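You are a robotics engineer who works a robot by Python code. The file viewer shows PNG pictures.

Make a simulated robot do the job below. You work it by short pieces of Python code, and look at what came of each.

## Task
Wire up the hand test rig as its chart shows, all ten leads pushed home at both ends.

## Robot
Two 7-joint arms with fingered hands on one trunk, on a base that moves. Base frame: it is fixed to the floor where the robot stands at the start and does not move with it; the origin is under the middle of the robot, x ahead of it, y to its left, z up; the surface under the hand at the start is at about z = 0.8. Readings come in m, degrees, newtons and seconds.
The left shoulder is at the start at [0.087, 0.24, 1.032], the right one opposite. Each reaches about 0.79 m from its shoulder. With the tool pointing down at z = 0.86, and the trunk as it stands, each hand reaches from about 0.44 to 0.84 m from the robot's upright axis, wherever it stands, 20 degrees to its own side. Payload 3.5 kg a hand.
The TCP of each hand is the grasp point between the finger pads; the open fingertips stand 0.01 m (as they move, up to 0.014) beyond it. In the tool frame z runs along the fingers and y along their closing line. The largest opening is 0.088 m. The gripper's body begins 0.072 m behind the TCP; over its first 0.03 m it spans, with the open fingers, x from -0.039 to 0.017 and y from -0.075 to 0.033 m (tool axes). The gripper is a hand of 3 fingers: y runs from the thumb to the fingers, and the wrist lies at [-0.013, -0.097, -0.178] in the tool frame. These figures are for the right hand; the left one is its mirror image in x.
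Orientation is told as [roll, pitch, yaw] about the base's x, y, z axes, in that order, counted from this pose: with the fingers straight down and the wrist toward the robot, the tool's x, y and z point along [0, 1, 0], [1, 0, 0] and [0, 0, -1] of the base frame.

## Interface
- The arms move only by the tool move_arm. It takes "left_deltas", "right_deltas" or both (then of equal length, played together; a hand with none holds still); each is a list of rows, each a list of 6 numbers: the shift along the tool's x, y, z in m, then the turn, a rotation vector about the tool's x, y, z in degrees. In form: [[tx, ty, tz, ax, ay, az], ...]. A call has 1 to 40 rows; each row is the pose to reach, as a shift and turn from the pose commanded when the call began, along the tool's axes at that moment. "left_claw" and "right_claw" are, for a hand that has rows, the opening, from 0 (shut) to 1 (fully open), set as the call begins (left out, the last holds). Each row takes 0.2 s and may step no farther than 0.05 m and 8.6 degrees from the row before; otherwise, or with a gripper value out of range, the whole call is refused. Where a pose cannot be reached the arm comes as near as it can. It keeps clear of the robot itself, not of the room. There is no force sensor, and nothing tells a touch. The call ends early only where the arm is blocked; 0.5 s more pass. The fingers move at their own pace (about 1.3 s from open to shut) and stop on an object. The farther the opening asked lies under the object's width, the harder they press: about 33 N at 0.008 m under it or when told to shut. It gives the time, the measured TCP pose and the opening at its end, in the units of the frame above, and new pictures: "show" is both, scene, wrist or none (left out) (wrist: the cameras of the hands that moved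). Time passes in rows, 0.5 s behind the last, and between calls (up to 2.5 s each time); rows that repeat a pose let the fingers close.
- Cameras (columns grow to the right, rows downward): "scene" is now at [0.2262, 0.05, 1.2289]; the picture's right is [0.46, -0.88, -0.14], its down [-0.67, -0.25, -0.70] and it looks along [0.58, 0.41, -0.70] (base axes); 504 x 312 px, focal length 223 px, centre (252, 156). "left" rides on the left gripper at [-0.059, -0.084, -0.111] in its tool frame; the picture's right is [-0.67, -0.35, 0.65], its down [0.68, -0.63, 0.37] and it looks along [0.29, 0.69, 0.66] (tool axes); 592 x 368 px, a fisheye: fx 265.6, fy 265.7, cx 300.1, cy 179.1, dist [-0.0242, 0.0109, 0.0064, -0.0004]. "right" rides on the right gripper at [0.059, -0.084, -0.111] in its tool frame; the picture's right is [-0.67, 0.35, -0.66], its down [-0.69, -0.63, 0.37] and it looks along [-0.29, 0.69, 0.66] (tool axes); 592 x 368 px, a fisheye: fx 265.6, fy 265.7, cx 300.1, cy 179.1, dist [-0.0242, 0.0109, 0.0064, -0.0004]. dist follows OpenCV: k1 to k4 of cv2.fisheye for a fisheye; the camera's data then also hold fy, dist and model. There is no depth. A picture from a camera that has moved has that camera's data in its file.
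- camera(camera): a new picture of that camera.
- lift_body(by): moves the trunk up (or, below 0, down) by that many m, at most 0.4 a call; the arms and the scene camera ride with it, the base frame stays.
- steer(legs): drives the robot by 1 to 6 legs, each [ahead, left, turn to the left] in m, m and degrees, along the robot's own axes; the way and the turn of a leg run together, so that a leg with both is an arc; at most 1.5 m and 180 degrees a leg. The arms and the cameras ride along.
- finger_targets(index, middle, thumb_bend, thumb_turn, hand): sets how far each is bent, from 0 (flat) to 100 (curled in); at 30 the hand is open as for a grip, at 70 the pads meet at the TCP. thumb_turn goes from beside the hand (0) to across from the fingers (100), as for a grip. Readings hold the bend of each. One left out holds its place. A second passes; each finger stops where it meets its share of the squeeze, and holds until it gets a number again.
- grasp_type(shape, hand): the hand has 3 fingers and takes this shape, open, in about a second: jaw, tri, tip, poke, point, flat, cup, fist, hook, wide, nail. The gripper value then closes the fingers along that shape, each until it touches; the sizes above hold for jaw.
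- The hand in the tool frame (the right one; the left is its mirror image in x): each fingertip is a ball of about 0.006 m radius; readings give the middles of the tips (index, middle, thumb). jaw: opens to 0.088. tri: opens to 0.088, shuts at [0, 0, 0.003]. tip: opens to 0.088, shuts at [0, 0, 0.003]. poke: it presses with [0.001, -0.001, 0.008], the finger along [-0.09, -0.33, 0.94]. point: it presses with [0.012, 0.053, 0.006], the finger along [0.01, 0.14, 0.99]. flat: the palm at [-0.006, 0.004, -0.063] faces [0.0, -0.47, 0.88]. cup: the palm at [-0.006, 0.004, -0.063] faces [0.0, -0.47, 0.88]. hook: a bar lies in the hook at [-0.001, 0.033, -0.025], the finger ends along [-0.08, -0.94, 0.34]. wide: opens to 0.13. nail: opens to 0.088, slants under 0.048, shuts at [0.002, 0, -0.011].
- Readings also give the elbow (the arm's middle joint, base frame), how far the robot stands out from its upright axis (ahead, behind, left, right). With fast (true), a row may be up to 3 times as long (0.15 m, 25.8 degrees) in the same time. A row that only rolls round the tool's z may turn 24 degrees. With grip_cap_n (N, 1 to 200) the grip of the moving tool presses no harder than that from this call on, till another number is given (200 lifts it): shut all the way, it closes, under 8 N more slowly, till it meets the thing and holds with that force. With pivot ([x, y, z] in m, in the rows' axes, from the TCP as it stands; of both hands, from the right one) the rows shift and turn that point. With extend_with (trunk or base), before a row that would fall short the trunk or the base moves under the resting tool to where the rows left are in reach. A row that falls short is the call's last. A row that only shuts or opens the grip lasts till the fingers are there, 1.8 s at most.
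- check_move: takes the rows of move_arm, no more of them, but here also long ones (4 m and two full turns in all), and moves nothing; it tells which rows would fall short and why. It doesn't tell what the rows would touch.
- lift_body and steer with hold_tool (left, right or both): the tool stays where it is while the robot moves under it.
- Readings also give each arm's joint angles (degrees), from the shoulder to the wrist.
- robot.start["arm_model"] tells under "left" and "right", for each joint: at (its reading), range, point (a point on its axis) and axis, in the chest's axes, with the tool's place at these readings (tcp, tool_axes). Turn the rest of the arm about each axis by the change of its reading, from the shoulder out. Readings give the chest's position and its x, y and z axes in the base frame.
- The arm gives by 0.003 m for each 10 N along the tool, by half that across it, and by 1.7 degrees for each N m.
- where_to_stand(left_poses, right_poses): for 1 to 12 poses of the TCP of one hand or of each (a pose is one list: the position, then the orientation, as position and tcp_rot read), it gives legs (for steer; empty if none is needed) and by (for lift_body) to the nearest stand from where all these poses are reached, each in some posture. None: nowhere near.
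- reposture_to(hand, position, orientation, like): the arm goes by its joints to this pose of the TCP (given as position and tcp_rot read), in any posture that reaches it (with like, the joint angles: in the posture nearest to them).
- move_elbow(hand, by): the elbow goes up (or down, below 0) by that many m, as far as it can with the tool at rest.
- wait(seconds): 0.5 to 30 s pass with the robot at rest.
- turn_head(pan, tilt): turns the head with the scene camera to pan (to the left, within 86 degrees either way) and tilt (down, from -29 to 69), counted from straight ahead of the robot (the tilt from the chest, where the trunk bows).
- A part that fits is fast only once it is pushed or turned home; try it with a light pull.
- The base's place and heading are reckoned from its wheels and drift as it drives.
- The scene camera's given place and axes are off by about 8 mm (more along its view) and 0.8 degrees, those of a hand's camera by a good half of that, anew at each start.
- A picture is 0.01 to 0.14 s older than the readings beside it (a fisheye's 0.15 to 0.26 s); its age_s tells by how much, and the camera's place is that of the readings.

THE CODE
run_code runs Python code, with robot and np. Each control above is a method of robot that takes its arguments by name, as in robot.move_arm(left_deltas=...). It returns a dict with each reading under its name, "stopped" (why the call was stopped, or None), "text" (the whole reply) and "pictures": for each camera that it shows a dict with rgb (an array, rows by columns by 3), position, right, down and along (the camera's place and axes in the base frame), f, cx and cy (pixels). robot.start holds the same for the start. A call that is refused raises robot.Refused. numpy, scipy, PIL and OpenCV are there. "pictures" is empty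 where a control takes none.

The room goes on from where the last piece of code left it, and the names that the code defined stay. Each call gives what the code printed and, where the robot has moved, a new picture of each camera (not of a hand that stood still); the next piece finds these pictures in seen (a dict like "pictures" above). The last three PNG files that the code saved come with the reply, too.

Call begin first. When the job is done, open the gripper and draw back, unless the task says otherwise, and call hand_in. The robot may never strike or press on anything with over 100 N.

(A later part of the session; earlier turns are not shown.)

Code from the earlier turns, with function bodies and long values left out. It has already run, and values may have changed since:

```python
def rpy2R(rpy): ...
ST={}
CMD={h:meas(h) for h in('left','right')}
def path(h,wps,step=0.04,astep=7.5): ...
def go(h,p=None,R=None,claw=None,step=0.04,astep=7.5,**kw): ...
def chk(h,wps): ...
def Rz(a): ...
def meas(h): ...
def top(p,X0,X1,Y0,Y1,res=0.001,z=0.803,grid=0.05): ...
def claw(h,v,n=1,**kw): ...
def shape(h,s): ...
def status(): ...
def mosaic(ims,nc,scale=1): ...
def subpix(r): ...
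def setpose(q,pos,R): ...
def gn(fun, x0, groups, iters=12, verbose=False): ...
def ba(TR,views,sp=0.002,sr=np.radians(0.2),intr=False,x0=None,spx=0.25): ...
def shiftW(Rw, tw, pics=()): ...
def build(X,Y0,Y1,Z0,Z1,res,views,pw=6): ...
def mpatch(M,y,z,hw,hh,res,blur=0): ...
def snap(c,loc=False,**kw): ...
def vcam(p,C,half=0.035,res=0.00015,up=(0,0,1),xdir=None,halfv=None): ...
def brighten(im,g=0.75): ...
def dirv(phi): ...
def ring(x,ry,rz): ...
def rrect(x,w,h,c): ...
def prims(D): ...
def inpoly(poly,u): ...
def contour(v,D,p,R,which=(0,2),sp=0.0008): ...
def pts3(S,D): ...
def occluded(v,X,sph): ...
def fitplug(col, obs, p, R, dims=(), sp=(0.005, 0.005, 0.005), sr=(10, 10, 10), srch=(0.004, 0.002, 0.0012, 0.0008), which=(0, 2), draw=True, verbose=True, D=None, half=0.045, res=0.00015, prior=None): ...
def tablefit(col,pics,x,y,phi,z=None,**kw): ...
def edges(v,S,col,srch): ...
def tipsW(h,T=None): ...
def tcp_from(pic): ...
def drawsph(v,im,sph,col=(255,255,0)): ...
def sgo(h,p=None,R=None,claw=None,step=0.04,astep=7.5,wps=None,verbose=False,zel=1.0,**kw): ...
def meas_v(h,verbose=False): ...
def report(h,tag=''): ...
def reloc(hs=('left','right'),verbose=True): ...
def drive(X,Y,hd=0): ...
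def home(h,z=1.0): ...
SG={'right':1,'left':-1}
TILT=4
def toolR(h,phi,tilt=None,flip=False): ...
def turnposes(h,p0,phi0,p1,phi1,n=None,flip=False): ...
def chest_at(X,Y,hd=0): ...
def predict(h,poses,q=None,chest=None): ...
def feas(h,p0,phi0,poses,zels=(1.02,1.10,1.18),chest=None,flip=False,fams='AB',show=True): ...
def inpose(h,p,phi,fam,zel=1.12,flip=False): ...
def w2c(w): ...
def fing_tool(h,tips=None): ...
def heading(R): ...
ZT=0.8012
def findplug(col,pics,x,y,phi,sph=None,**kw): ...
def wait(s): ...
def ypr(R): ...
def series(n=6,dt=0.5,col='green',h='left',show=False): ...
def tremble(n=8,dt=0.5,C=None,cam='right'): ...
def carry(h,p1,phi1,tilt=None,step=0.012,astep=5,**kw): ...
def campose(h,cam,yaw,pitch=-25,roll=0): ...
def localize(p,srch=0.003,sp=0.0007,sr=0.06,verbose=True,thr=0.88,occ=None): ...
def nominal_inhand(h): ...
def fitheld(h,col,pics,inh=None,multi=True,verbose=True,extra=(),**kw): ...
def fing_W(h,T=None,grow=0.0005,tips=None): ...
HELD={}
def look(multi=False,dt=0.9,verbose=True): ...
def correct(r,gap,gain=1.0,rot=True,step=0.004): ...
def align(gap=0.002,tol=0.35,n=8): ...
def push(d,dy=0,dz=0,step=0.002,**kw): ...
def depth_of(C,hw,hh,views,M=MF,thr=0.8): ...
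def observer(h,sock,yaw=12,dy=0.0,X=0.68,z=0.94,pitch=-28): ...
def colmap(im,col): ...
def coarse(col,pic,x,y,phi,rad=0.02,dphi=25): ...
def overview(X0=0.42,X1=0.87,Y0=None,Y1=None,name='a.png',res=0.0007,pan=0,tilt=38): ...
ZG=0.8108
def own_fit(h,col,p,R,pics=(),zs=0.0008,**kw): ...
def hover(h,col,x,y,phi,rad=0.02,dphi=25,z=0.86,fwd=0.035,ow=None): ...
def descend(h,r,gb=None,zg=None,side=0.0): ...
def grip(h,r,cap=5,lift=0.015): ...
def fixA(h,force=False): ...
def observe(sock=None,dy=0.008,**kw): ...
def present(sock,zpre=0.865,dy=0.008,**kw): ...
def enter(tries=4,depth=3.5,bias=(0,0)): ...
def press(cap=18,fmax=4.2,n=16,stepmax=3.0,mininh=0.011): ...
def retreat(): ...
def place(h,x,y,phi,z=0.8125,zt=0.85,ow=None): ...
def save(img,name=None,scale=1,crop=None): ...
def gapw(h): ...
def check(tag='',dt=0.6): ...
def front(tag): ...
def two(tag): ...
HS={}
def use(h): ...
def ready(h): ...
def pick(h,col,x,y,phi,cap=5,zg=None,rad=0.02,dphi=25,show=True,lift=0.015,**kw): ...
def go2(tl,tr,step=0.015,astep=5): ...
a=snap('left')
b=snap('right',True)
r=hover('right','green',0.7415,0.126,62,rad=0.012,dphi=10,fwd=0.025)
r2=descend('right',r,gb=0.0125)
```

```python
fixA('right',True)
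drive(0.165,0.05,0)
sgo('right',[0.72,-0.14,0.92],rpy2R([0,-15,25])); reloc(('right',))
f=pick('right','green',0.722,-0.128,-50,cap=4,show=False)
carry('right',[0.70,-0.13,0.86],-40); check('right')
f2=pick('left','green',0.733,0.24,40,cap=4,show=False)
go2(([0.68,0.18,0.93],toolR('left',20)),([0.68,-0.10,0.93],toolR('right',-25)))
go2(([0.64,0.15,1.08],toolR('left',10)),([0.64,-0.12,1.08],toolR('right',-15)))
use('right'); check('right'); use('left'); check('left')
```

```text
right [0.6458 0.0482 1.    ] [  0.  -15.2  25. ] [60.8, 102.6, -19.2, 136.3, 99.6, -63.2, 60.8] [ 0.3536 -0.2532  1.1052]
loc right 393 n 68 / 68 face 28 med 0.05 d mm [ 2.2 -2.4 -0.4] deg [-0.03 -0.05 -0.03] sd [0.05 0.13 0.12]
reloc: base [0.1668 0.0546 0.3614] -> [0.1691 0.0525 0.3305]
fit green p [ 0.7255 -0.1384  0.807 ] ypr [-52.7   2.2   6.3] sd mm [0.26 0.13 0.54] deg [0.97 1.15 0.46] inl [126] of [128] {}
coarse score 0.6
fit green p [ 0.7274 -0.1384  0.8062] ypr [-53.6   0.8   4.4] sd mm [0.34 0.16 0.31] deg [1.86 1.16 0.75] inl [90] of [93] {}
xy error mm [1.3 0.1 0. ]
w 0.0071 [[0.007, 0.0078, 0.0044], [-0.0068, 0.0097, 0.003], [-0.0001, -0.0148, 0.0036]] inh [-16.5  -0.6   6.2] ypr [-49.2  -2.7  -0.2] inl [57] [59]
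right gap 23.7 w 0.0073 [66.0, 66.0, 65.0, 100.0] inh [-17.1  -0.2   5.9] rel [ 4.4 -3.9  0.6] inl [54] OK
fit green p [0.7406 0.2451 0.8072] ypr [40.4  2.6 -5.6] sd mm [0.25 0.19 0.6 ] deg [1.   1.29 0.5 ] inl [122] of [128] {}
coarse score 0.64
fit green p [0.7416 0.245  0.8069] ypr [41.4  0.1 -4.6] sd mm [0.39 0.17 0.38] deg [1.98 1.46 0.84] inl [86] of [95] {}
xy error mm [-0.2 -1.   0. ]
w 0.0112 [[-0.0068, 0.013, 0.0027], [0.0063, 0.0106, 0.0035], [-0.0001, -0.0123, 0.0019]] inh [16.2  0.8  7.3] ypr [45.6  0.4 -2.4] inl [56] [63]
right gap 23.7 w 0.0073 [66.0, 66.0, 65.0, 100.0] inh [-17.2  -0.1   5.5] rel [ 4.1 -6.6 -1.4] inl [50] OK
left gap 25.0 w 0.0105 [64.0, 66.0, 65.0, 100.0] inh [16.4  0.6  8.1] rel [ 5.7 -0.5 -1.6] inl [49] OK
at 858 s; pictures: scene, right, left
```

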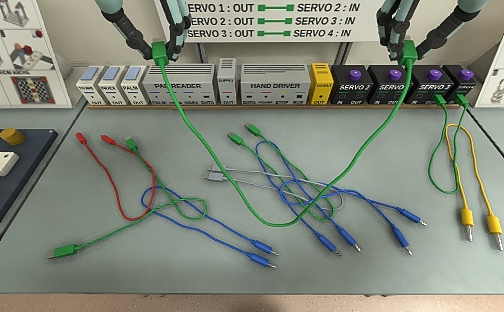

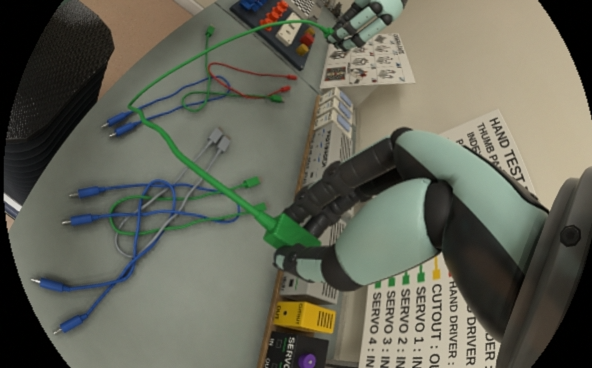

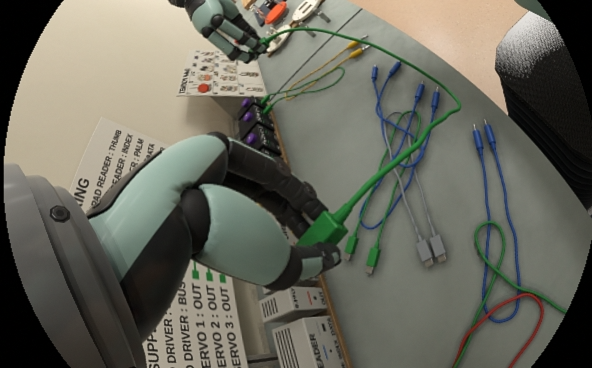

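```python
drive(0.17,-0.36,0)
go2(([0.70,-0.32,1.06],toolR('left',10)),([0.70,-0.52,1.06],toolR('right',-10)))
go2(([0.74,-0.27,0.96],toolR('left',10)),([0.74,-0.46,0.96],toolR('right',-5)))
use('right'); check('right'); use('left'); check('left'); status()
```

```text
right gap 23.0 w 0.0073 [67.0, 66.0, 65.0, 100.0] inh [-17.2  -0.4   5.6] rel [ 3.2 -5.5 -3.4] inl [52] OK
left gap 25.3 w 0.0105 [64.0, 67.0, 65.0, 100.0] inh [16.3 -0.3  6.7] rel [ 7.3 -2.1 -1.9] inl [51] OK
left [ 0.7385 -0.2699  0.9596] [  4.    0.2 -80.2] cmderr [-1.5  0.1 -0.4] w 0.0105 tri q [101.5, 60.2, -61.6, 93.2, 131.6, -78.5, -4.1] elb [0.537 0.044 1.081]
right [ 0.7397 -0.4605  0.9601] [-4.   0.  85.1] cmderr [-0.3 -0.5  0.1] w 0.0073 tri q [100.7, 63.9, -62.2, 92.2, 138.1, -80.4, -12.7] elb [ 0.536 -0.76   1.081]
base [ 0.1668 -0.3525  0.5305] chest [ 0.2308 -0.3545  1.0339] t 867.0
at 867 s; pictures: scene, right, left
```

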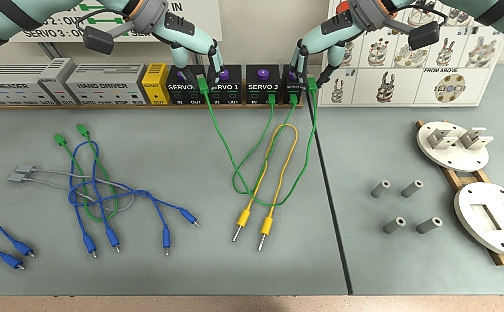

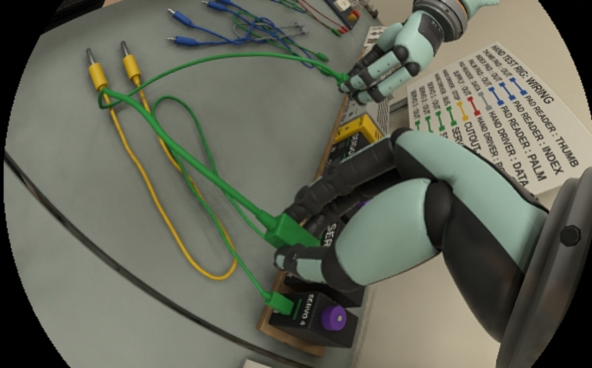

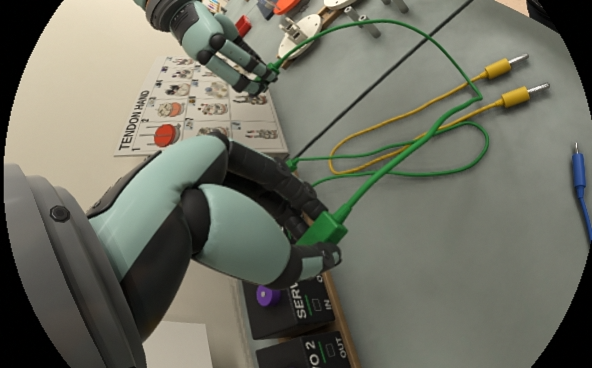

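```python
go2(([0.76,-0.17,0.90],toolR('left',0)),([0.775,-0.315,0.88],toolR('right',-5)))
use('right'); place('right',0.775,-0.315,-5,z=0.8135,zt=0.88); HS.pop('right',None); use('left')
sgo('right',[0.70,-0.45,0.95],rpy2R([0,-15,30])); shape('right','fist')
print(chk('left',[([0.78,-0.22,0.865],toolR('left',0)),([0.805,-0.22,0.846],toolR('left',0)),([0.84,-0.22,0.846],toolR('left',0))]))
for a in predict('left',path('left',[([0.78,-0.22,0.865],toolR('left',0)),([0.84,-0.22,0.846],toolR('left',0))])): print(a[0].round(0),round(a[1],4),a[2].round(2))
```

```text
every row is in reach
left fingertips at the last pose, as now bent (base frame): [[0.802, 0.225, 0.842], [0.814, 0.232, 0.842], [0.8, 0.251, 0.843]]
[ 88.  60. -57.  81. 138. -85. -31.] 0.0 [0.53 0.06 1.03]
[ 88.  55. -58.  78. 135. -83. -31.] 0.0 [0.54 0.04 1.02]
[ 90.  50. -58.  66. 136. -86. -36.] 0.0001 [0.56 0.01 1.01]
[ 92.  43. -58.  52. 137. -89. -42.] 0.0002 [ 0.57 -0.02  1.01]
at 884 s; pictures: scene, right, left
```

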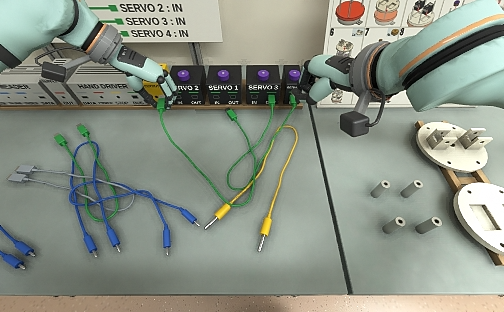

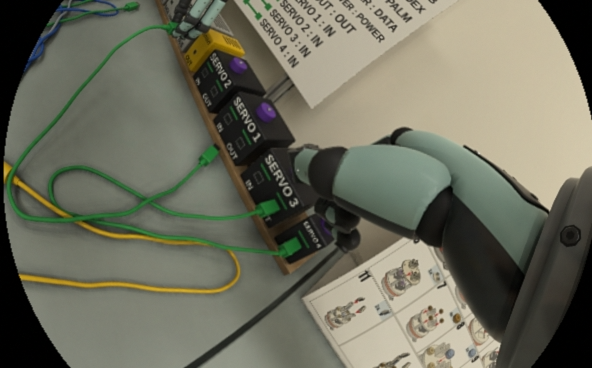

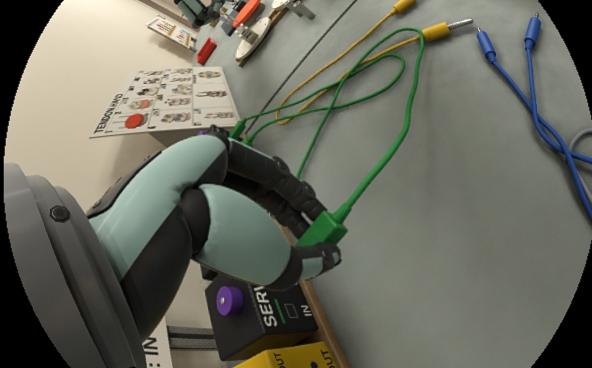

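```python
def fist(h):
    for k in range(2):
        if k or ST[h+'_shape']!='jaw': shape(h,'jaw')
        shape(h,'fist'); wait(0.5)
        if ST[h+'_fingertips'][2][1]<-0.005 or k: break
    print(h,'fist',ST[h+'_fingertips'],ST[h+'_bend'])
print(ST['right_fingertips']); fist('right')
r=present('s2out',yaw=6); save(mosaic(r['ims'],2)); status()
```

```text
[[0.0042, -0.0055, -0.0473], [-0.0075, -0.0058, -0.0464], [0.0172, 0.0166, -0.017]]
right fist [[0.0046, -0.0047, -0.0483], [-0.0079, -0.0058, -0.0487], [0.0173, 0.0149, -0.0162]] [100.0, 100.0, 86.0, 84.0]
tip [-14.57   3.4   -0.01] ypr [ 6.5 -2.2 -3.5] gap 26.5 inh [16.9  0.1  7. ] hand-cmd [-0.4  2.1  1. ] inl [50, 53] [53, 71] loc 0 0 w 0.0104
left [ 0.806  -0.2179  0.8455] [  4.2  -0.2 -90. ] cmderr [-0.5  2.5  0.5] w 0.0104 tri q [87.9, 50.9, -57.5, 69.9, 134.2, -83.8, -35.1] elb [0.552 0.024 1.005]
right [ 0.7904 -0.2988  0.8847] [  0.  -27.9  -5.7] cmderr [-0.9  0.1 -0.7] w 0.0001 fist q [108.8, 26.9, -85.3, 95.3, 64.9, -111.4, 139.7] elb [ 0.592 -0.574  1.059]
base [ 0.1668 -0.3525  0.5305] chest [ 0.2312 -0.3532  1.033 ] t 896.7
at 897 s; pictures: scene, right, left, v0017.png
```

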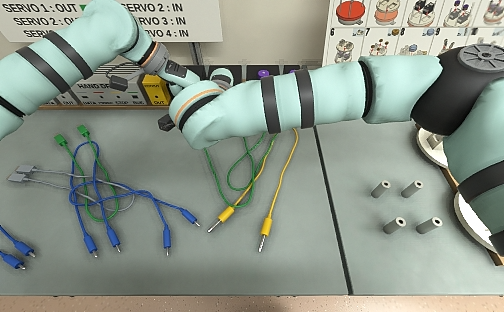

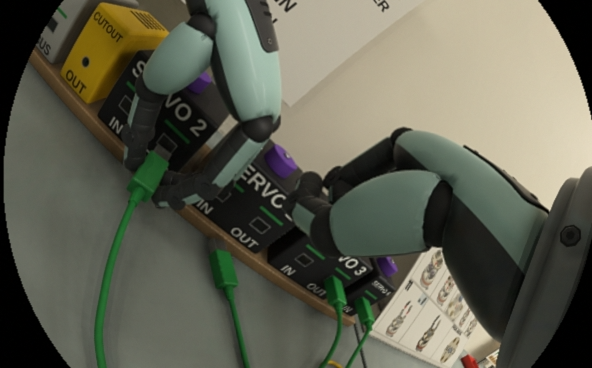

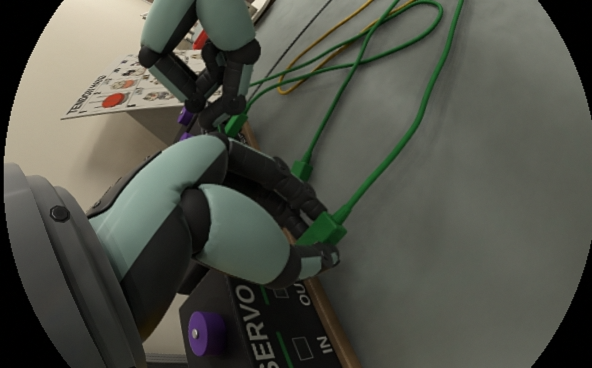

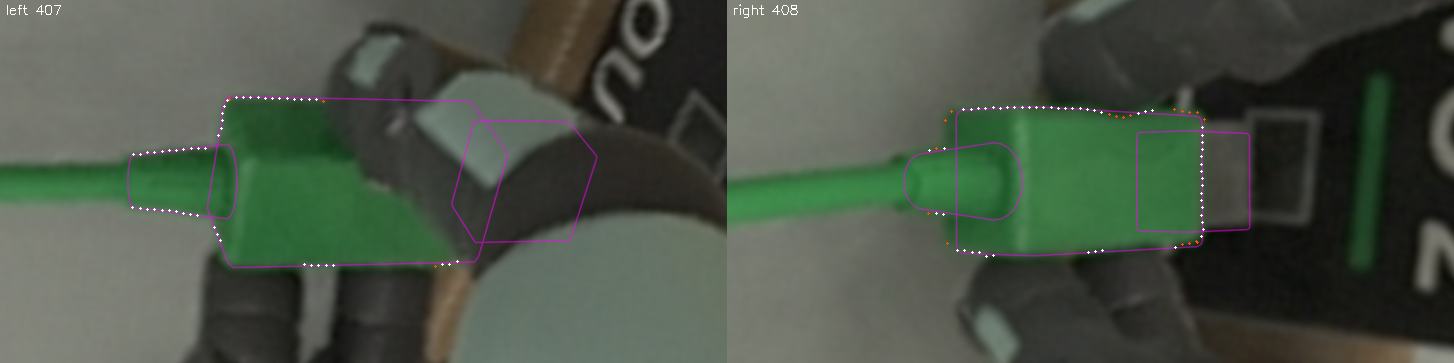

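```python
def fist(h):
    if ST[h+'_shape']!='fist': shape(h,'fist'); wait(0.8)
_look=look
def look(multi=False,dt=0.9,verbose=True):
    r=_look(multi,dt,verbose)
    if HELD['pics'][1]['nloc']<6: raise RuntimeError('observer not registered')
    return r
reloc(('right',)); HELD['inh']=None; r=look(multi=True)
if enter(): print('gap',press())
save(mosaic(HELD['r']['ims'],2))
```

```text
loc right 409 n 14 / 14 face 14 med 0.08 d mm [ 0.3 -6.5  1. ] deg [-0.09  0.06 -0.12] sd [0.27 0.17 0.43]
reloc: base [ 0.1668 -0.3525  0.5305] -> [ 0.1668 -0.3579  0.41  ]
tip [-16.4   -2.62   2.72] ypr [ 8.3 -5.5 -1.3] gap 28.2 inh [16.2 -1.4  4.2] hand-cmd [-1.5  1.1  0.3] inl [56, 67] [63, 81] loc 11 49 w 0.0117
tip [-3.95 -1.18  0.47] ypr [-1.8 -1.3  2. ] gap 15.9 inh [16.1 -1.1  4. ] hand-cmd [-0.3  0.4  0.4] inl [54, 62] [63, 68] loc 12 53 w 0.0096
tip [-1.92 -1.08 -0.69] ypr [-0.5  0.3 -0.4] gap 13.9 inh [16.1 -1.   4.2] hand-cmd [-0.2  0.  -0.2] inl [56, 60] [62, 67] loc 9 55 w 0.0096
tip [-3.15  0.82 -0.39] ypr [2.6 2.7 1.5] gap 15.1 inh [15.7 -1.6  4.4] hand-cmd [-1.  -0.1  0.3] inl [57, 68] [61, 73] loc 8 56 w 0.012
tip [-2.06 -0.55 -1.15] ypr [-0.8  0.3 -1. ] gap 14.1 inh [15.9 -1.3  4.5] hand-cmd [-1.2 -0.5 -0.5] inl [57, 61] [62, 67] loc 11 52 w 0.0112
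tip [-2.01  0.06  0.21] ypr [ 0.2 -0.2  0.7] gap 14.0 inh [16.  -1.4  4.5] hand-cmd [-1.3 -0.4 -0.1] inl [56, 63] [61, 67] loc 12 55 w 0.0112
tip [2.4  0.   0.56] ypr [-0.2  1.8  0.1] gap 9.6 inh [14.7 -0.8  5. ] hand-cmd [-1.9  0.1  1.3] inl [59, 55] [63, 59] loc 9 55 w 0.0106
tip [ 2.47 -0.19  0.6 ] ypr [-1.   2.2  0.1] gap 9.5 inh [14.6 -0.4  4.8] hand-cmd [-1.8  0.5  1.2] inl [47, 46] [53, 57] loc 9 56 w 0.0095
tip [ 5.13 -0.32  0.16] ypr [-0.3  1.5  0.7] gap 6.9 inh [14.5 -0.7  4.6] hand-cmd [-2.6  0.   1. ] inl [53, 39] [53, 51] loc 8 56 w 0.0094
tip [ 6.62 -0.58  0.27] ypr [ 0.6 -0.2 -0.6] gap 5.4 inh [14.3 -0.6  4.1] hand-cmd [-3.8 -0.3  0.5] inl [59, 48] [60, 62] loc 7 57 w 0.009
tip [11.02 -0.14  0.54] ypr [ 1.9 -0.5 -0.7] gap 1.0 inh [14.2 -0.9  3.9] hand-cmd [-2.4 -0.5  0.5] inl [60, 50] [62, 66] loc 7 58 w 0.0101
tip [11.27 -0.46  0.55] ypr [ 0.1 -0.   0.2] gap 0.7 inh [13.4 -0.3  4.3] hand-cmd [-4.3 -0.3  0.9] inl [60, 40] [63, 58] loc 6 59 w 0.0097
tip [11.23 -0.65  0.6 ] ypr [-0.3  0.  -0.1] gap 0.8 inh [12.5  0.1  4.6] hand-cmd [-4.9 -0.1  1.2] inl [56, 43] [62, 59] loc 6 59 w 0.0097
bottomed, gap 0.77 defl 3.6
tip [11.29 -0.27  0.51] ypr [-0.  -0.4 -0.7] gap 0.7 inh [11.2 -1.5  4.1] hand-cmd [-0.8 -1.6  0.6] inl [93, 56] [100, 64] loc 5 55 w 0.0259
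gap 0.7088394860742531
at 922 s; pictures: scene, left, v0018.png
```

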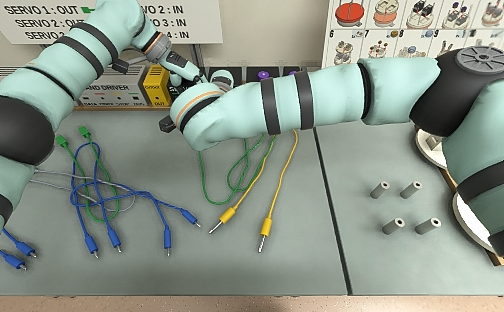

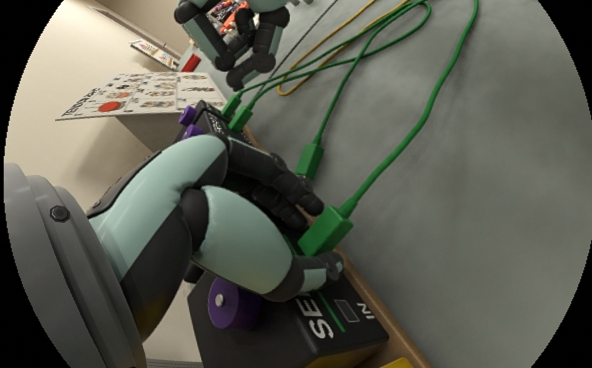

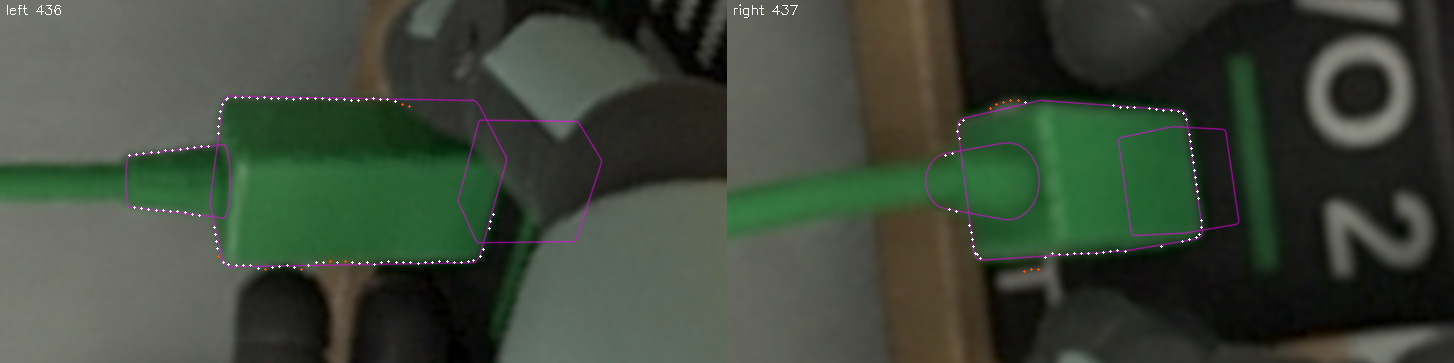

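```python
GB=0.017
f=retreat(); HS.clear(); HELD.clear()
def station(y,X=0.17,h='right',sock=None):
    drive(X,y,0)
    s=SG[h]; sgo(h,[0.74,np.clip(y-0.1*s,-0.42,0.42),0.915],rpy2R([0,-22,12*s])); reloc((h,))
station(-0.43)
sgo('right',[0.70,-0.50,0.95],rpy2R([0,-20,15]))
f=pick('left','green',0.785,-0.305,5,cap=4,rad=0.03,dphi=30,fwd=0.02)
```

```text
SEATED s2out [-0.53 -0.29  0.36] [-0.  -0.5 -1.3] [76, 57] [81, 68]
loc right 440 n 22 / 22 face 20 med 0.06 d mm [-0.6 -1.7  0.5] deg [-0.03  0.09  0.07] sd [0.24 0.28 0.28]
reloc: base [ 0.1714 -0.4298  0.41  ] -> [ 0.1709 -0.4321  0.4826]
fit green p [ 0.8321 -0.3055  0.8071] ypr [27.7 -0.9 -6. ] sd mm [0.33 0.38 0.7 ] deg [2.04 2.25 1.2 ] inl [101] of [106] {}
coarse score 0.38
fit green p [ 0.833  -0.3052  0.807 ] ypr [27.9 -1.3 -4.4] sd mm [0.34 0.17 0.34] deg [1.77 1.42 0.81] inl [93] of [97] {}
xy error mm [ 0.6 -1.7  0. ]
w 0.0 [[-0.0083, 0.0022, 0.0043], [0.0073, 0.0021, 0.0035], [0.0001, -0.0059, 0.0033]] inh [16.4  0.4  4.6] ypr [29.6 -1.3 -5. ] inl [2] [3]
at 947 s; pictures: scene, right, left, v0019.png
```

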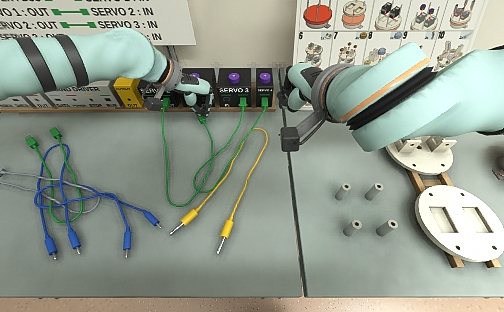

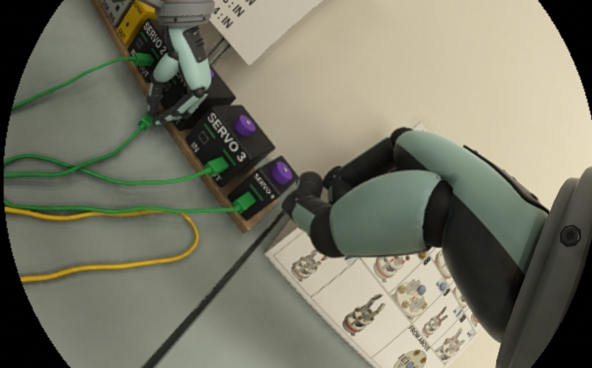

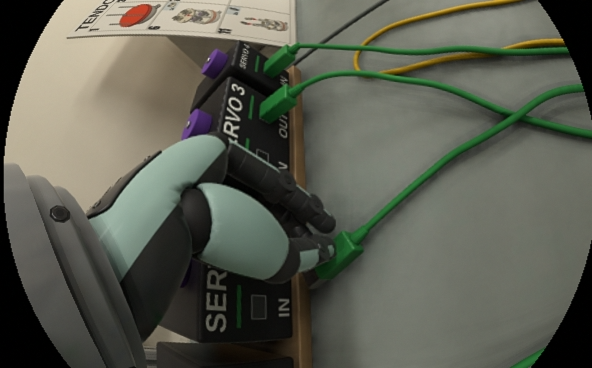

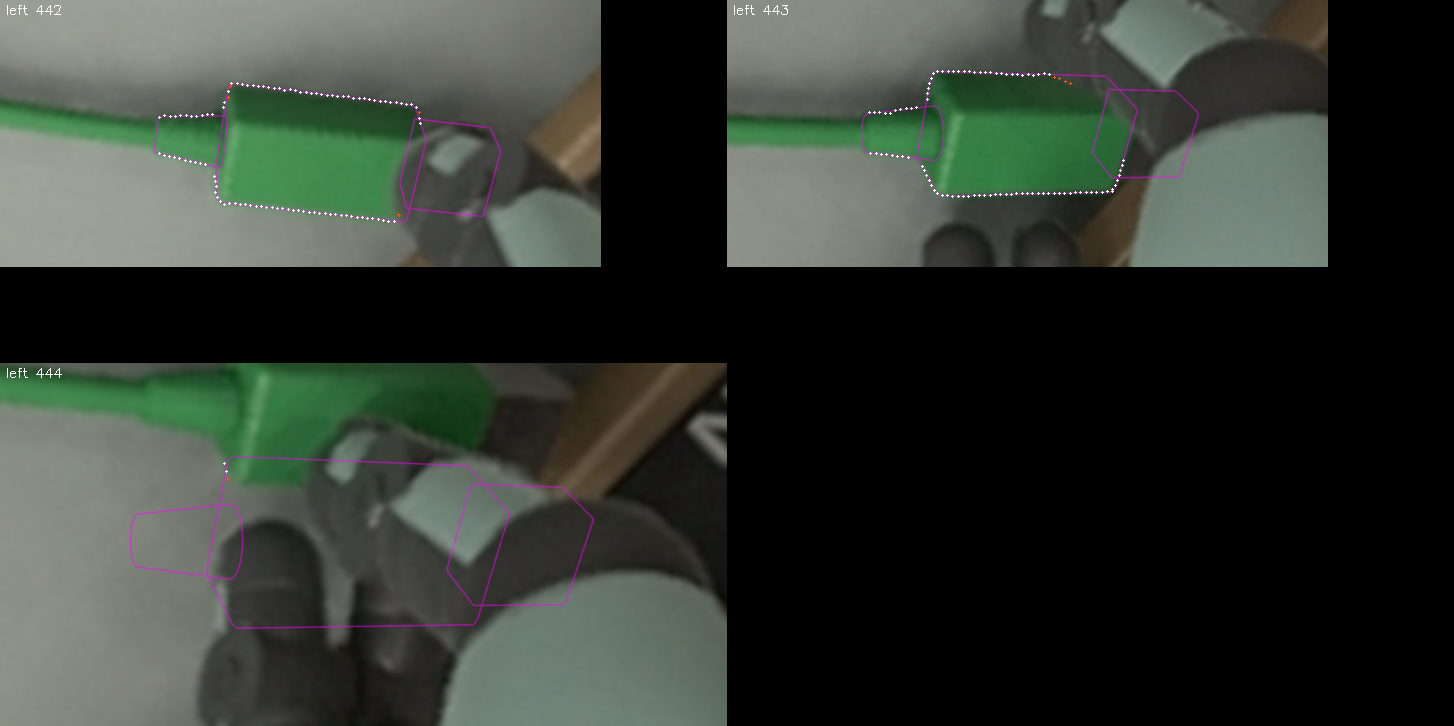

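```python
HELD.clear(); HS.clear()
go('left',CMD['left'][0]+[-0.004,0,0.008],toolR('left',22,10),claw=w2c(0.023),step=0.004,verbose=False); wait(1.0)
r=own_fit('left','green',[0.833,-0.3052,0.807],Rz(28)); 
gp=r['p']-r['R'][:,0]*0.019; gp[2]=0.8108
go('left',gp+[0,0,0.016],None,step=0.005,verbose=False); go('left',gp,None,step=0.003); wait(0.7)
r2=own_fit('left','green',r['p'],r['R']); print('hand',r2['T'][0],'plug in hand',r2['T'][1].T@(r2['p']-r2['T'][0]),ST['left_fingertips'])
save(mosaic(r['ims']+r2['ims'],2))
```

```text
fit green p [ 0.8302 -0.3053  0.8069] ypr [30.5 -0.1 -0.1] sd mm [1.21 2.2  0.79] deg [5.98 3.86 5.2 ] inl [8] of [9] {}
left at [ 0.8142 -0.3142  0.8117] [9.8, -0.1, -50.9] err mm [0.3 0.7 0.9] 0.29 w 0.0242
fit green p [ 0.831  -0.3098  0.807 ] ypr [23.9 -1.5 -0.5] sd mm [1.14 0.66 0.79] deg [5.96 3.71 2.64] inl [6] of [13] {}
hand [ 0.8133 -0.3128  0.8119] plug in hand [0.0164 0.004  0.0077] [[-0.0078, 0.0175, 0.0046], [0.007, 0.0178, 0.0025], [0.0, -0.0192, 0.0028]]
at 952 s; pictures: scene, left, v0020.png
```

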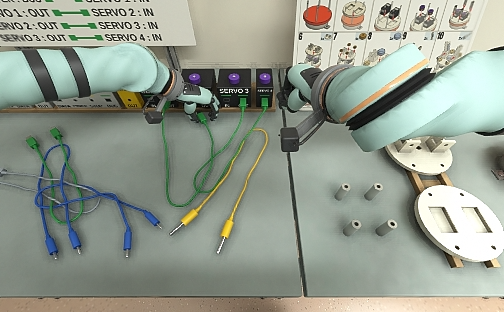

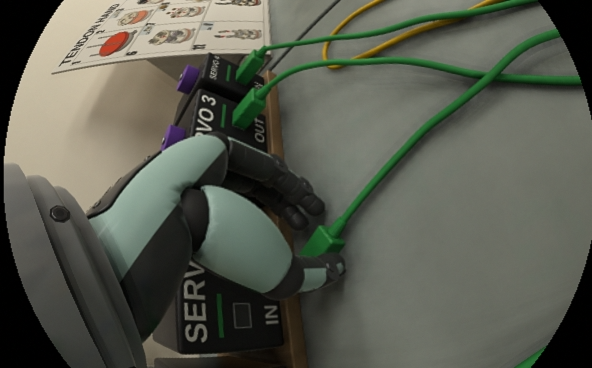

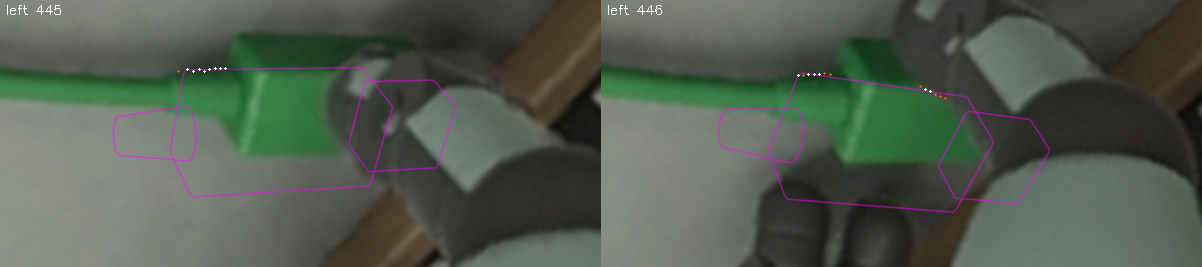

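```python
import inspect
status()
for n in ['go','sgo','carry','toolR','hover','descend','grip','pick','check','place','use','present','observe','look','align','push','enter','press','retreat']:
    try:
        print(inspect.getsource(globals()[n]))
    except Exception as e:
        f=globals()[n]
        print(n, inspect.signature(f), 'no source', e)
```

```text
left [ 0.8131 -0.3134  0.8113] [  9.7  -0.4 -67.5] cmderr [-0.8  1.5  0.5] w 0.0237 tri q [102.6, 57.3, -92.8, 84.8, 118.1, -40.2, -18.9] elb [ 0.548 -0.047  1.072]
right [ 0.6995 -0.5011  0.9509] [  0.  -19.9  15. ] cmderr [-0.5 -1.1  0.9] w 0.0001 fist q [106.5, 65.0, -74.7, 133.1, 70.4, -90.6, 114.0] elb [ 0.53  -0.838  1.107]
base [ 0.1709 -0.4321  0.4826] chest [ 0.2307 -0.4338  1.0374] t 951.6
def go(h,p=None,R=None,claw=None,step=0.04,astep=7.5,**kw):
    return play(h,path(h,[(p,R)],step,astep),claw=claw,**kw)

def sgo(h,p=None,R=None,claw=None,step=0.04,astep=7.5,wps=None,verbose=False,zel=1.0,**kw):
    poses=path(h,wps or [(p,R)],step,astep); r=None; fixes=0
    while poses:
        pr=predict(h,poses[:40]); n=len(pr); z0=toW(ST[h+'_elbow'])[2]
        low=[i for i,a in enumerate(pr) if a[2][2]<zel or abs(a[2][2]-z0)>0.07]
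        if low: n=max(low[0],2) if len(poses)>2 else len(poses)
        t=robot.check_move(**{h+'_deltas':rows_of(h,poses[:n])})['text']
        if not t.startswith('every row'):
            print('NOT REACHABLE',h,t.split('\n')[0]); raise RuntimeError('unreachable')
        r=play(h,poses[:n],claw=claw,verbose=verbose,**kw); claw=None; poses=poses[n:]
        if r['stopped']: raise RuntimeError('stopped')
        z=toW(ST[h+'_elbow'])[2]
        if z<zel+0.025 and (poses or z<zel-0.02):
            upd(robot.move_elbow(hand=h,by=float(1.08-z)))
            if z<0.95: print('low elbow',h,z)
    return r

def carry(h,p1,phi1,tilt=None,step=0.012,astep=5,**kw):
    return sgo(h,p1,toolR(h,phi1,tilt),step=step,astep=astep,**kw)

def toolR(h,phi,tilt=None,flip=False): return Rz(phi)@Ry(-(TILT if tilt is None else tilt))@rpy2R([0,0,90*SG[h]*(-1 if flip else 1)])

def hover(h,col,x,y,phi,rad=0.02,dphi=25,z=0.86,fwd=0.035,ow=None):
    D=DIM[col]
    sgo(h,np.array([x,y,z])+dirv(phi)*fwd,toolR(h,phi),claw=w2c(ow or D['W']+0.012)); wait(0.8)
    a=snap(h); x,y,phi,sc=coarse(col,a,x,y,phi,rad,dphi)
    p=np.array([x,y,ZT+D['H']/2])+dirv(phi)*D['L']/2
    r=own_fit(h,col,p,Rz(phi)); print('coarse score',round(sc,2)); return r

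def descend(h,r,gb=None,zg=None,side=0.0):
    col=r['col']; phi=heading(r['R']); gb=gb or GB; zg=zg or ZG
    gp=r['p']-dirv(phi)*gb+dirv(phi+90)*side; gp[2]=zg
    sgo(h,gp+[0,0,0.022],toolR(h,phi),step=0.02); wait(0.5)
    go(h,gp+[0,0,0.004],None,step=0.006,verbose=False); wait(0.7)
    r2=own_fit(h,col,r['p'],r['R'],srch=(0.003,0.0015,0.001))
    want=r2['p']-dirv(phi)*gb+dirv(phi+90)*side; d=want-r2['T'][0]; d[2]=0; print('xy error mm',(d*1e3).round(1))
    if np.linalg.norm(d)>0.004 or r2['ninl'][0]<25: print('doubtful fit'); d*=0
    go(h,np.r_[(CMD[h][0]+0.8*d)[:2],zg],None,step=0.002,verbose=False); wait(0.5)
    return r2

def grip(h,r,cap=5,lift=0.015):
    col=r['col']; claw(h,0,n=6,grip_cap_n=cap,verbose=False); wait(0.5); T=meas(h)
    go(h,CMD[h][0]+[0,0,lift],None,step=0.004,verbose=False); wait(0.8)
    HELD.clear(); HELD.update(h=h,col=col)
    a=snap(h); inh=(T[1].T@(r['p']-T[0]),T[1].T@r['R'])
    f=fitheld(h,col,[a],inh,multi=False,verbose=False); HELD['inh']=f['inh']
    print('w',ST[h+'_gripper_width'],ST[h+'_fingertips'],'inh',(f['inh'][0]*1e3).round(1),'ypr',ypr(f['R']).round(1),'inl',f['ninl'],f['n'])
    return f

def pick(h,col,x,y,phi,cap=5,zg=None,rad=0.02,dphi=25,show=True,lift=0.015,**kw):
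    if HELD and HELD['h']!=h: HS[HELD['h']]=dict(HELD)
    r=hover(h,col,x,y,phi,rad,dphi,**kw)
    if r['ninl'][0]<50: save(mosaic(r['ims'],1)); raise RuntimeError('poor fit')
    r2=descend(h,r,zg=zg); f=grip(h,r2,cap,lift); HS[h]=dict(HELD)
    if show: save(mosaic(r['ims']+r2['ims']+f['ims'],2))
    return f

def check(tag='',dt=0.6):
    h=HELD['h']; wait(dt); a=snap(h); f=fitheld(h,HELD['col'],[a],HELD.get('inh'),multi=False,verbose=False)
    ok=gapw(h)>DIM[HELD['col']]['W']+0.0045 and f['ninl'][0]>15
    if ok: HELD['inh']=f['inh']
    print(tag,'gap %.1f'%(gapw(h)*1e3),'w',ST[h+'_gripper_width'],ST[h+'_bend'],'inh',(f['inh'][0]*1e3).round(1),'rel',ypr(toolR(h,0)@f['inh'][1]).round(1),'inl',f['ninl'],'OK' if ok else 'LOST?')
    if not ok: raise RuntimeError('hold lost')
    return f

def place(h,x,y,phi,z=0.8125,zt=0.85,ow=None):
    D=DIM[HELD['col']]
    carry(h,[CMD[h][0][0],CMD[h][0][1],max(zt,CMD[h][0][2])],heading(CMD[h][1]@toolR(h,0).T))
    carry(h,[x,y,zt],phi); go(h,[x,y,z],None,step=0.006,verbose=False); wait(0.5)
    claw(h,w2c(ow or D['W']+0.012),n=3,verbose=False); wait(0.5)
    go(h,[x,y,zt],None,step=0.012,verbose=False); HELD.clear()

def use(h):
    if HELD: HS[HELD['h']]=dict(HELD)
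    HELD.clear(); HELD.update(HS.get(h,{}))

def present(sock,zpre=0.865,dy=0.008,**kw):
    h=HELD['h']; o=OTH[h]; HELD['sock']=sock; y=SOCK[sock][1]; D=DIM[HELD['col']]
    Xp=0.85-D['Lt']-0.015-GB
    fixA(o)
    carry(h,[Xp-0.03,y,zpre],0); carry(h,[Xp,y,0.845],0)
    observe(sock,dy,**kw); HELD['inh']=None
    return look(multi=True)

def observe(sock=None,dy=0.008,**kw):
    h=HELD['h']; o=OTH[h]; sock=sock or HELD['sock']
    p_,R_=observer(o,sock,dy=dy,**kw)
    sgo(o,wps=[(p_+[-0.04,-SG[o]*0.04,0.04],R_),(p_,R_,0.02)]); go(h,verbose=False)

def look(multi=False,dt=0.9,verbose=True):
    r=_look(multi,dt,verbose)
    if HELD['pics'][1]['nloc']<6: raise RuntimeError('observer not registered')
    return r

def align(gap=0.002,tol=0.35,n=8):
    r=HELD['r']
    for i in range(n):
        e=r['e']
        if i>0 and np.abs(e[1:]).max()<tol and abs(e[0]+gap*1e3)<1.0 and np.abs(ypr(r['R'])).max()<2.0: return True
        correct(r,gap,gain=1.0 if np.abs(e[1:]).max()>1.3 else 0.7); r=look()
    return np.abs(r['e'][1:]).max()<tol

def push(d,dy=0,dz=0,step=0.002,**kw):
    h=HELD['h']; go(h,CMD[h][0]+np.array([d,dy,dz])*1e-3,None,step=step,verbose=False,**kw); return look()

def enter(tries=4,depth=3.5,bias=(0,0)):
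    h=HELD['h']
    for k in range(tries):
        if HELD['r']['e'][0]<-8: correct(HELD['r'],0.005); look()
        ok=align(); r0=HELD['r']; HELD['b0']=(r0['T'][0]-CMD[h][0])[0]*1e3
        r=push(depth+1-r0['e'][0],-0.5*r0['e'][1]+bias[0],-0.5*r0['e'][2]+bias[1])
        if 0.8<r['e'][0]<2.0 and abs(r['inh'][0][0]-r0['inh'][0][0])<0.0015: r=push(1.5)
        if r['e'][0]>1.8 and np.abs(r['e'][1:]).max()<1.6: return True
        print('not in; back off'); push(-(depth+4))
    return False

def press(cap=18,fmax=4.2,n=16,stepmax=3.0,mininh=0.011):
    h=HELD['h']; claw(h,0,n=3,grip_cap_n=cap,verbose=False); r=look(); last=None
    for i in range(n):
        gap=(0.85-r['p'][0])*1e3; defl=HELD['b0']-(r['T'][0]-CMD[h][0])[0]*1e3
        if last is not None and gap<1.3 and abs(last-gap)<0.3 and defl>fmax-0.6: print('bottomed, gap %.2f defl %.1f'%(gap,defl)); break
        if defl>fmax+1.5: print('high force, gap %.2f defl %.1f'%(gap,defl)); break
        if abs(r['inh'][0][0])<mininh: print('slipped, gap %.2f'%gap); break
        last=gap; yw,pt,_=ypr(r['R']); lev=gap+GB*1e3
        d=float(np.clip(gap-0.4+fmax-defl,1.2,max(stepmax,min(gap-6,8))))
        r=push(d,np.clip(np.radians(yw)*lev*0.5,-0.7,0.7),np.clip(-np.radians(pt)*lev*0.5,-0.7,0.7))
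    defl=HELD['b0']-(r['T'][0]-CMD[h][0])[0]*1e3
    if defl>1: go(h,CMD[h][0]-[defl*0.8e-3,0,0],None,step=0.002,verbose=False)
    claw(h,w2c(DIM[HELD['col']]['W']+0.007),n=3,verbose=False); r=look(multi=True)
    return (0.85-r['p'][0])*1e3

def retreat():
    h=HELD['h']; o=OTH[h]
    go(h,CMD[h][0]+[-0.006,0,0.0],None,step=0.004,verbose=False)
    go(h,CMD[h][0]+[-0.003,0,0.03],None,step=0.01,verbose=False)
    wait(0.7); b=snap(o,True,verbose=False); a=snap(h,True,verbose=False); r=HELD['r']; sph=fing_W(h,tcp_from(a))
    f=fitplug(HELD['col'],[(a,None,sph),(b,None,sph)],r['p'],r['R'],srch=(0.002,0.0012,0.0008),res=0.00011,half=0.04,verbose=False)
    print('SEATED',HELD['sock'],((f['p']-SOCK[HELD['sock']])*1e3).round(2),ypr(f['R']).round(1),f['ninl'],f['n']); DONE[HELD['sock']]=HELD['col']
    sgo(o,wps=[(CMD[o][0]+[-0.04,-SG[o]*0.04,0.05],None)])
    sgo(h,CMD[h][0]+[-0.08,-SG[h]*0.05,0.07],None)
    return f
at 952 s; pictures: none, as the robot has not moved
```

```python
go('left',CMD['left'][0]+[0,0,0.012],None,step=0.004,verbose=False)
go('left',CMD['left'][0]+[0,0,0.04],None,step=0.012); wait(0.9)
a=snap('left',True)
save(mosaic([brighten(a['rgb']), top(a,0.76,0.86,-0.38,-0.24,0.0003,z=0.805)],2))
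```

```text
left at [ 0.8128 -0.3143  0.8629] [9.8, 0.2, -51.2] err mm [-1.   0.6  0.1] 0.31 w 0.0236
loc left 447 n 20 / 20 face 20 med 0.10 d mm [-0.7  0.1 -0.2] deg [0.   0.03 0.  ] sd [0.15 0.16 0.14]
at 955 s; pictures: scene, left, v0021.png
```

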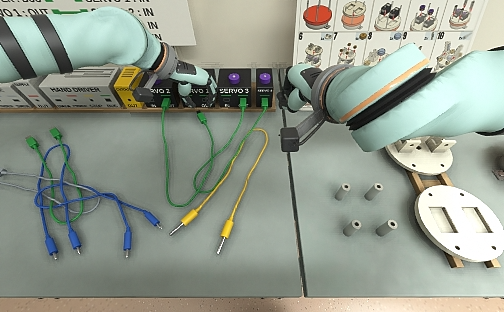

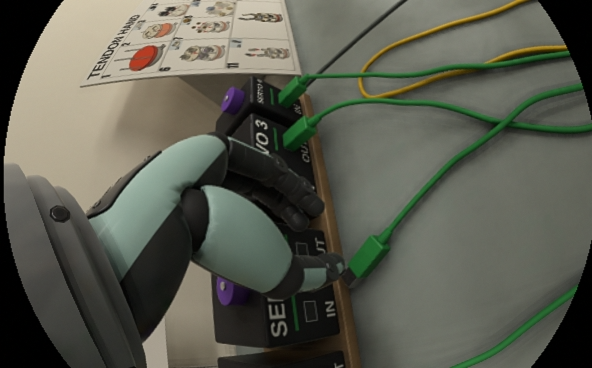

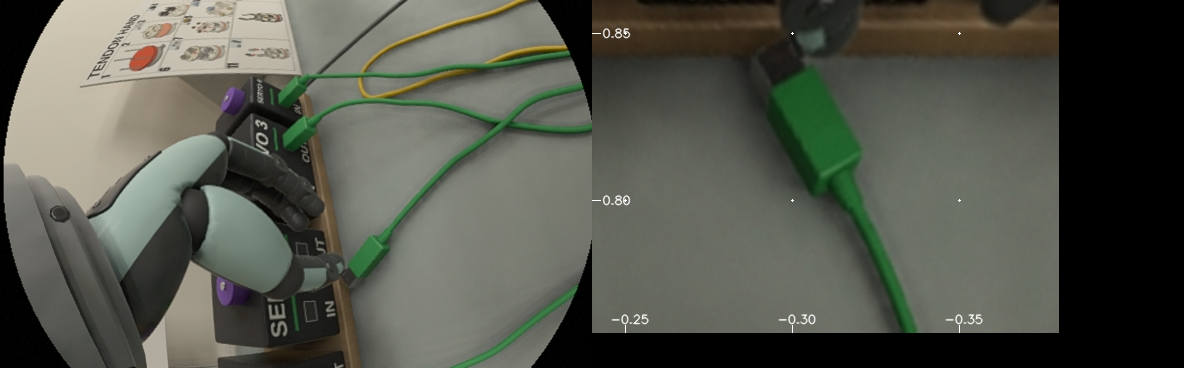

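```python
x,y,phi,sc=coarse('green',a,0.82,-0.305,28,0.012,20); print(x,y,phi,sc)
p=np.array([x,y,ZT+0.0058])+dirv(phi)*0.01455
r=own_fit('left','green',p,Rz(phi)); print(r['p'],ypr(r['R']),r['ninl'])
save(mosaic(r['ims'],1))
```

```text
0.8226405642014367 -0.3060136176291336 24 0.538023735323554
fit green p [ 0.8325 -0.2986  0.8069] ypr [30.  -0.6 -2.5] sd mm [0.4  0.17 0.52] deg [1.6  1.81 0.86] inl [109] of [117] {}
[ 0.8325 -0.2986  0.8069] [30.017  -0.5833 -2.4688] [109]
at 955 s; pictures: v0022.png
```

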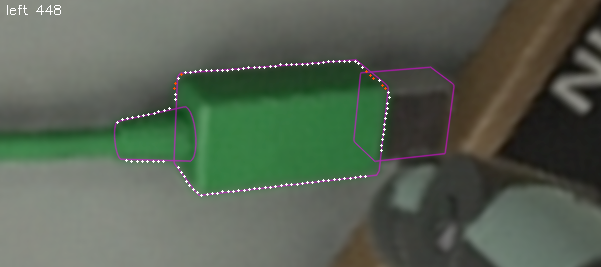

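```python
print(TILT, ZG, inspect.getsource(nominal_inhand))
TILT=11
claw('left',w2c(0.028),n=2,verbose=False)
r2=descend('left',r,gb=0.0175,zg=0.8113)
status()
b=snap('right'); a=snap('left')
save(mosaic(r2['ims']+[brighten(a['rgb']),brighten(b['rgb'])],2))
```

```text
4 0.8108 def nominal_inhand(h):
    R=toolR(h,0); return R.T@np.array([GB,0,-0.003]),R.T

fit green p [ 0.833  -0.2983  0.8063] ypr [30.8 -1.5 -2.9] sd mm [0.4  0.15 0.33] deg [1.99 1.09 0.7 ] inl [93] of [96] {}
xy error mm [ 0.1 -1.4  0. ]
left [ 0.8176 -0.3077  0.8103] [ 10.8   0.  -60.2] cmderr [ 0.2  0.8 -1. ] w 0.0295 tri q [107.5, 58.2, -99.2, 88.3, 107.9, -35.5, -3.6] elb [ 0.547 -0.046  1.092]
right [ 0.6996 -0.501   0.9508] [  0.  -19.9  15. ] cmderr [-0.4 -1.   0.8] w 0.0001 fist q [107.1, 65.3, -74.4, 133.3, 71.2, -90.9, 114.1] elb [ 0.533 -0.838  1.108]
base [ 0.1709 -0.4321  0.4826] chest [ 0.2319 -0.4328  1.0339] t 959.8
at 960 s; pictures: scene, left, v0023.png
```

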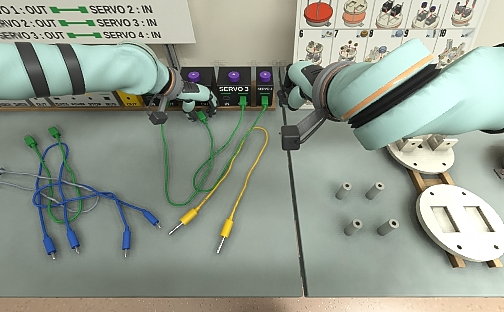

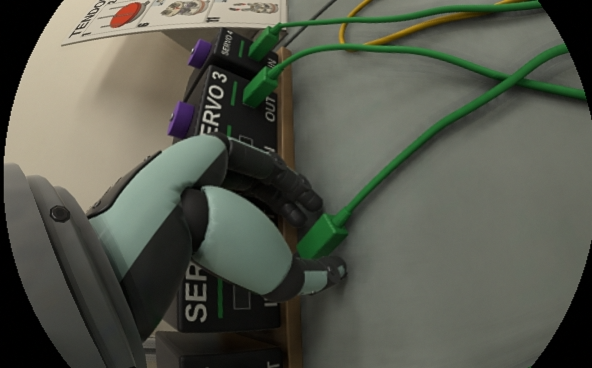

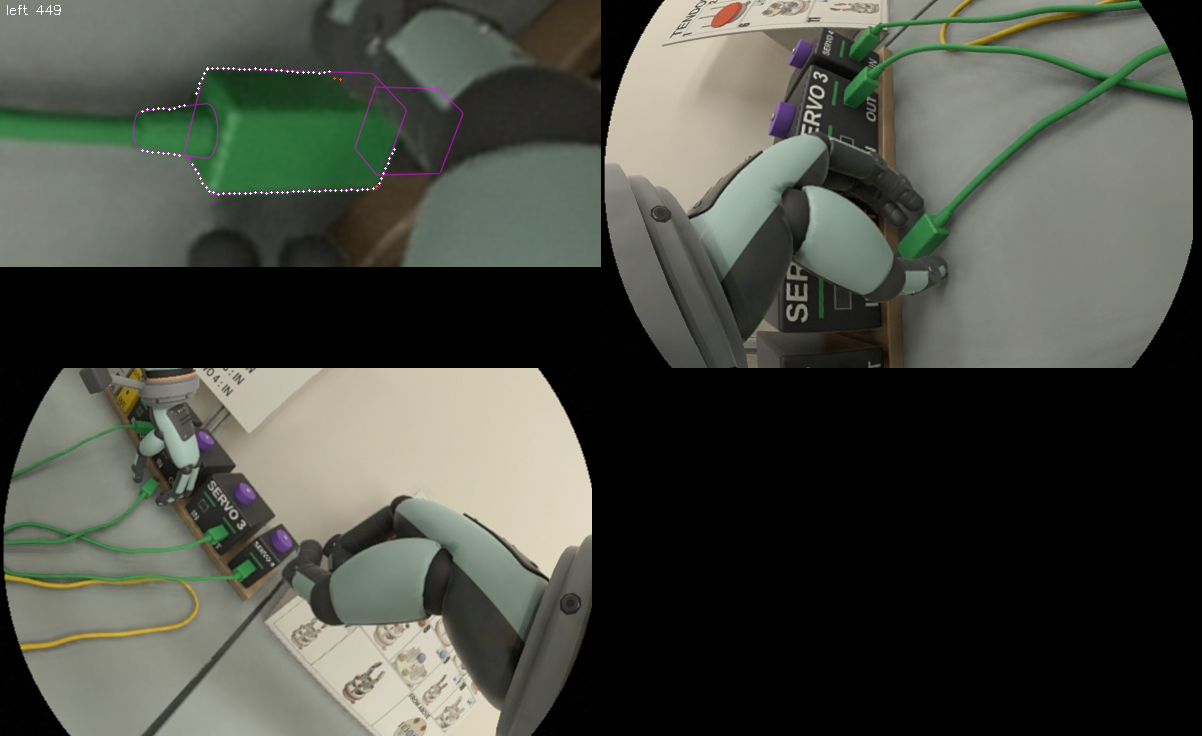

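```python
h='left'
claw(h,0,n=6,grip_cap_n=4,verbose=False); wait(0.5); T=meas(h); print('gap',gapw(h))
go(h,CMD[h][0]+[-0.012,-0.004,0.006],None,step=0.003,verbose=False)
go(h,CMD[h][0]+[-0.015,-0.004,0.012],None,step=0.005,verbose=False); wait(0.8)
HELD.clear(); HELD.update(h=h,col='green')
a=snap(h); inh=(T[1].T@(r2['p']-T[0]),T[1].T@r2['R'])
f=fitheld(h,'green',[a],inh,multi=False,verbose=False); HELD['inh']=f['inh']
check('lifted'); save(mosaic(f['ims'],1))
```

```text
gap 0.02255
lifted gap 22.6 w 0.0083 [64.0, 66.0, 66.0, 100.0] inh [16.4 -0.7  8.9] rel [ 3.7 -2.1 -8.5] inl [50] OK
at 966 s; pictures: scene, left, v0024.png
```

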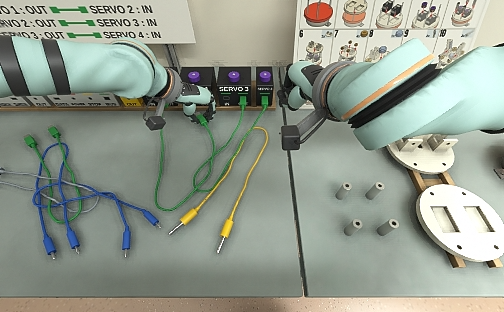

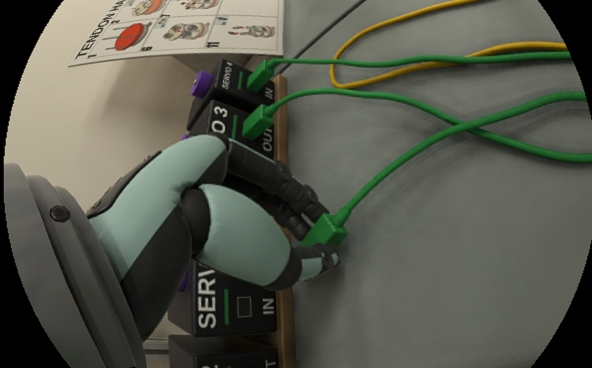

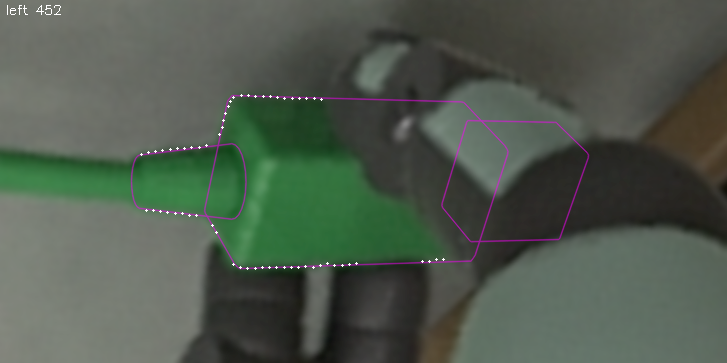

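```python
carry('left',[0.775,-0.335,0.845],10); check('mid')
r=present('s3in'); save(mosaic(r['ims'],2))
```

```text
mid gap 23.9 w 0.0093 [65.0, 65.0, 64.0, 100.0] inh [17.1  0.5 10. ] rel [ 1.9 -2.3  0.7] inl [46] OK
tip [-15.97   1.78  -0.56] ypr [ 0.7 -0.8  0.7] gap 28.0 inh [16.2 -0.1  8.5] hand-cmd [-1.4  1.4  0.2] inl [58, 72] [61, 79] loc 7 28 w 0.0093
at 974 s; pictures: scene, right, left, v0025.png
```

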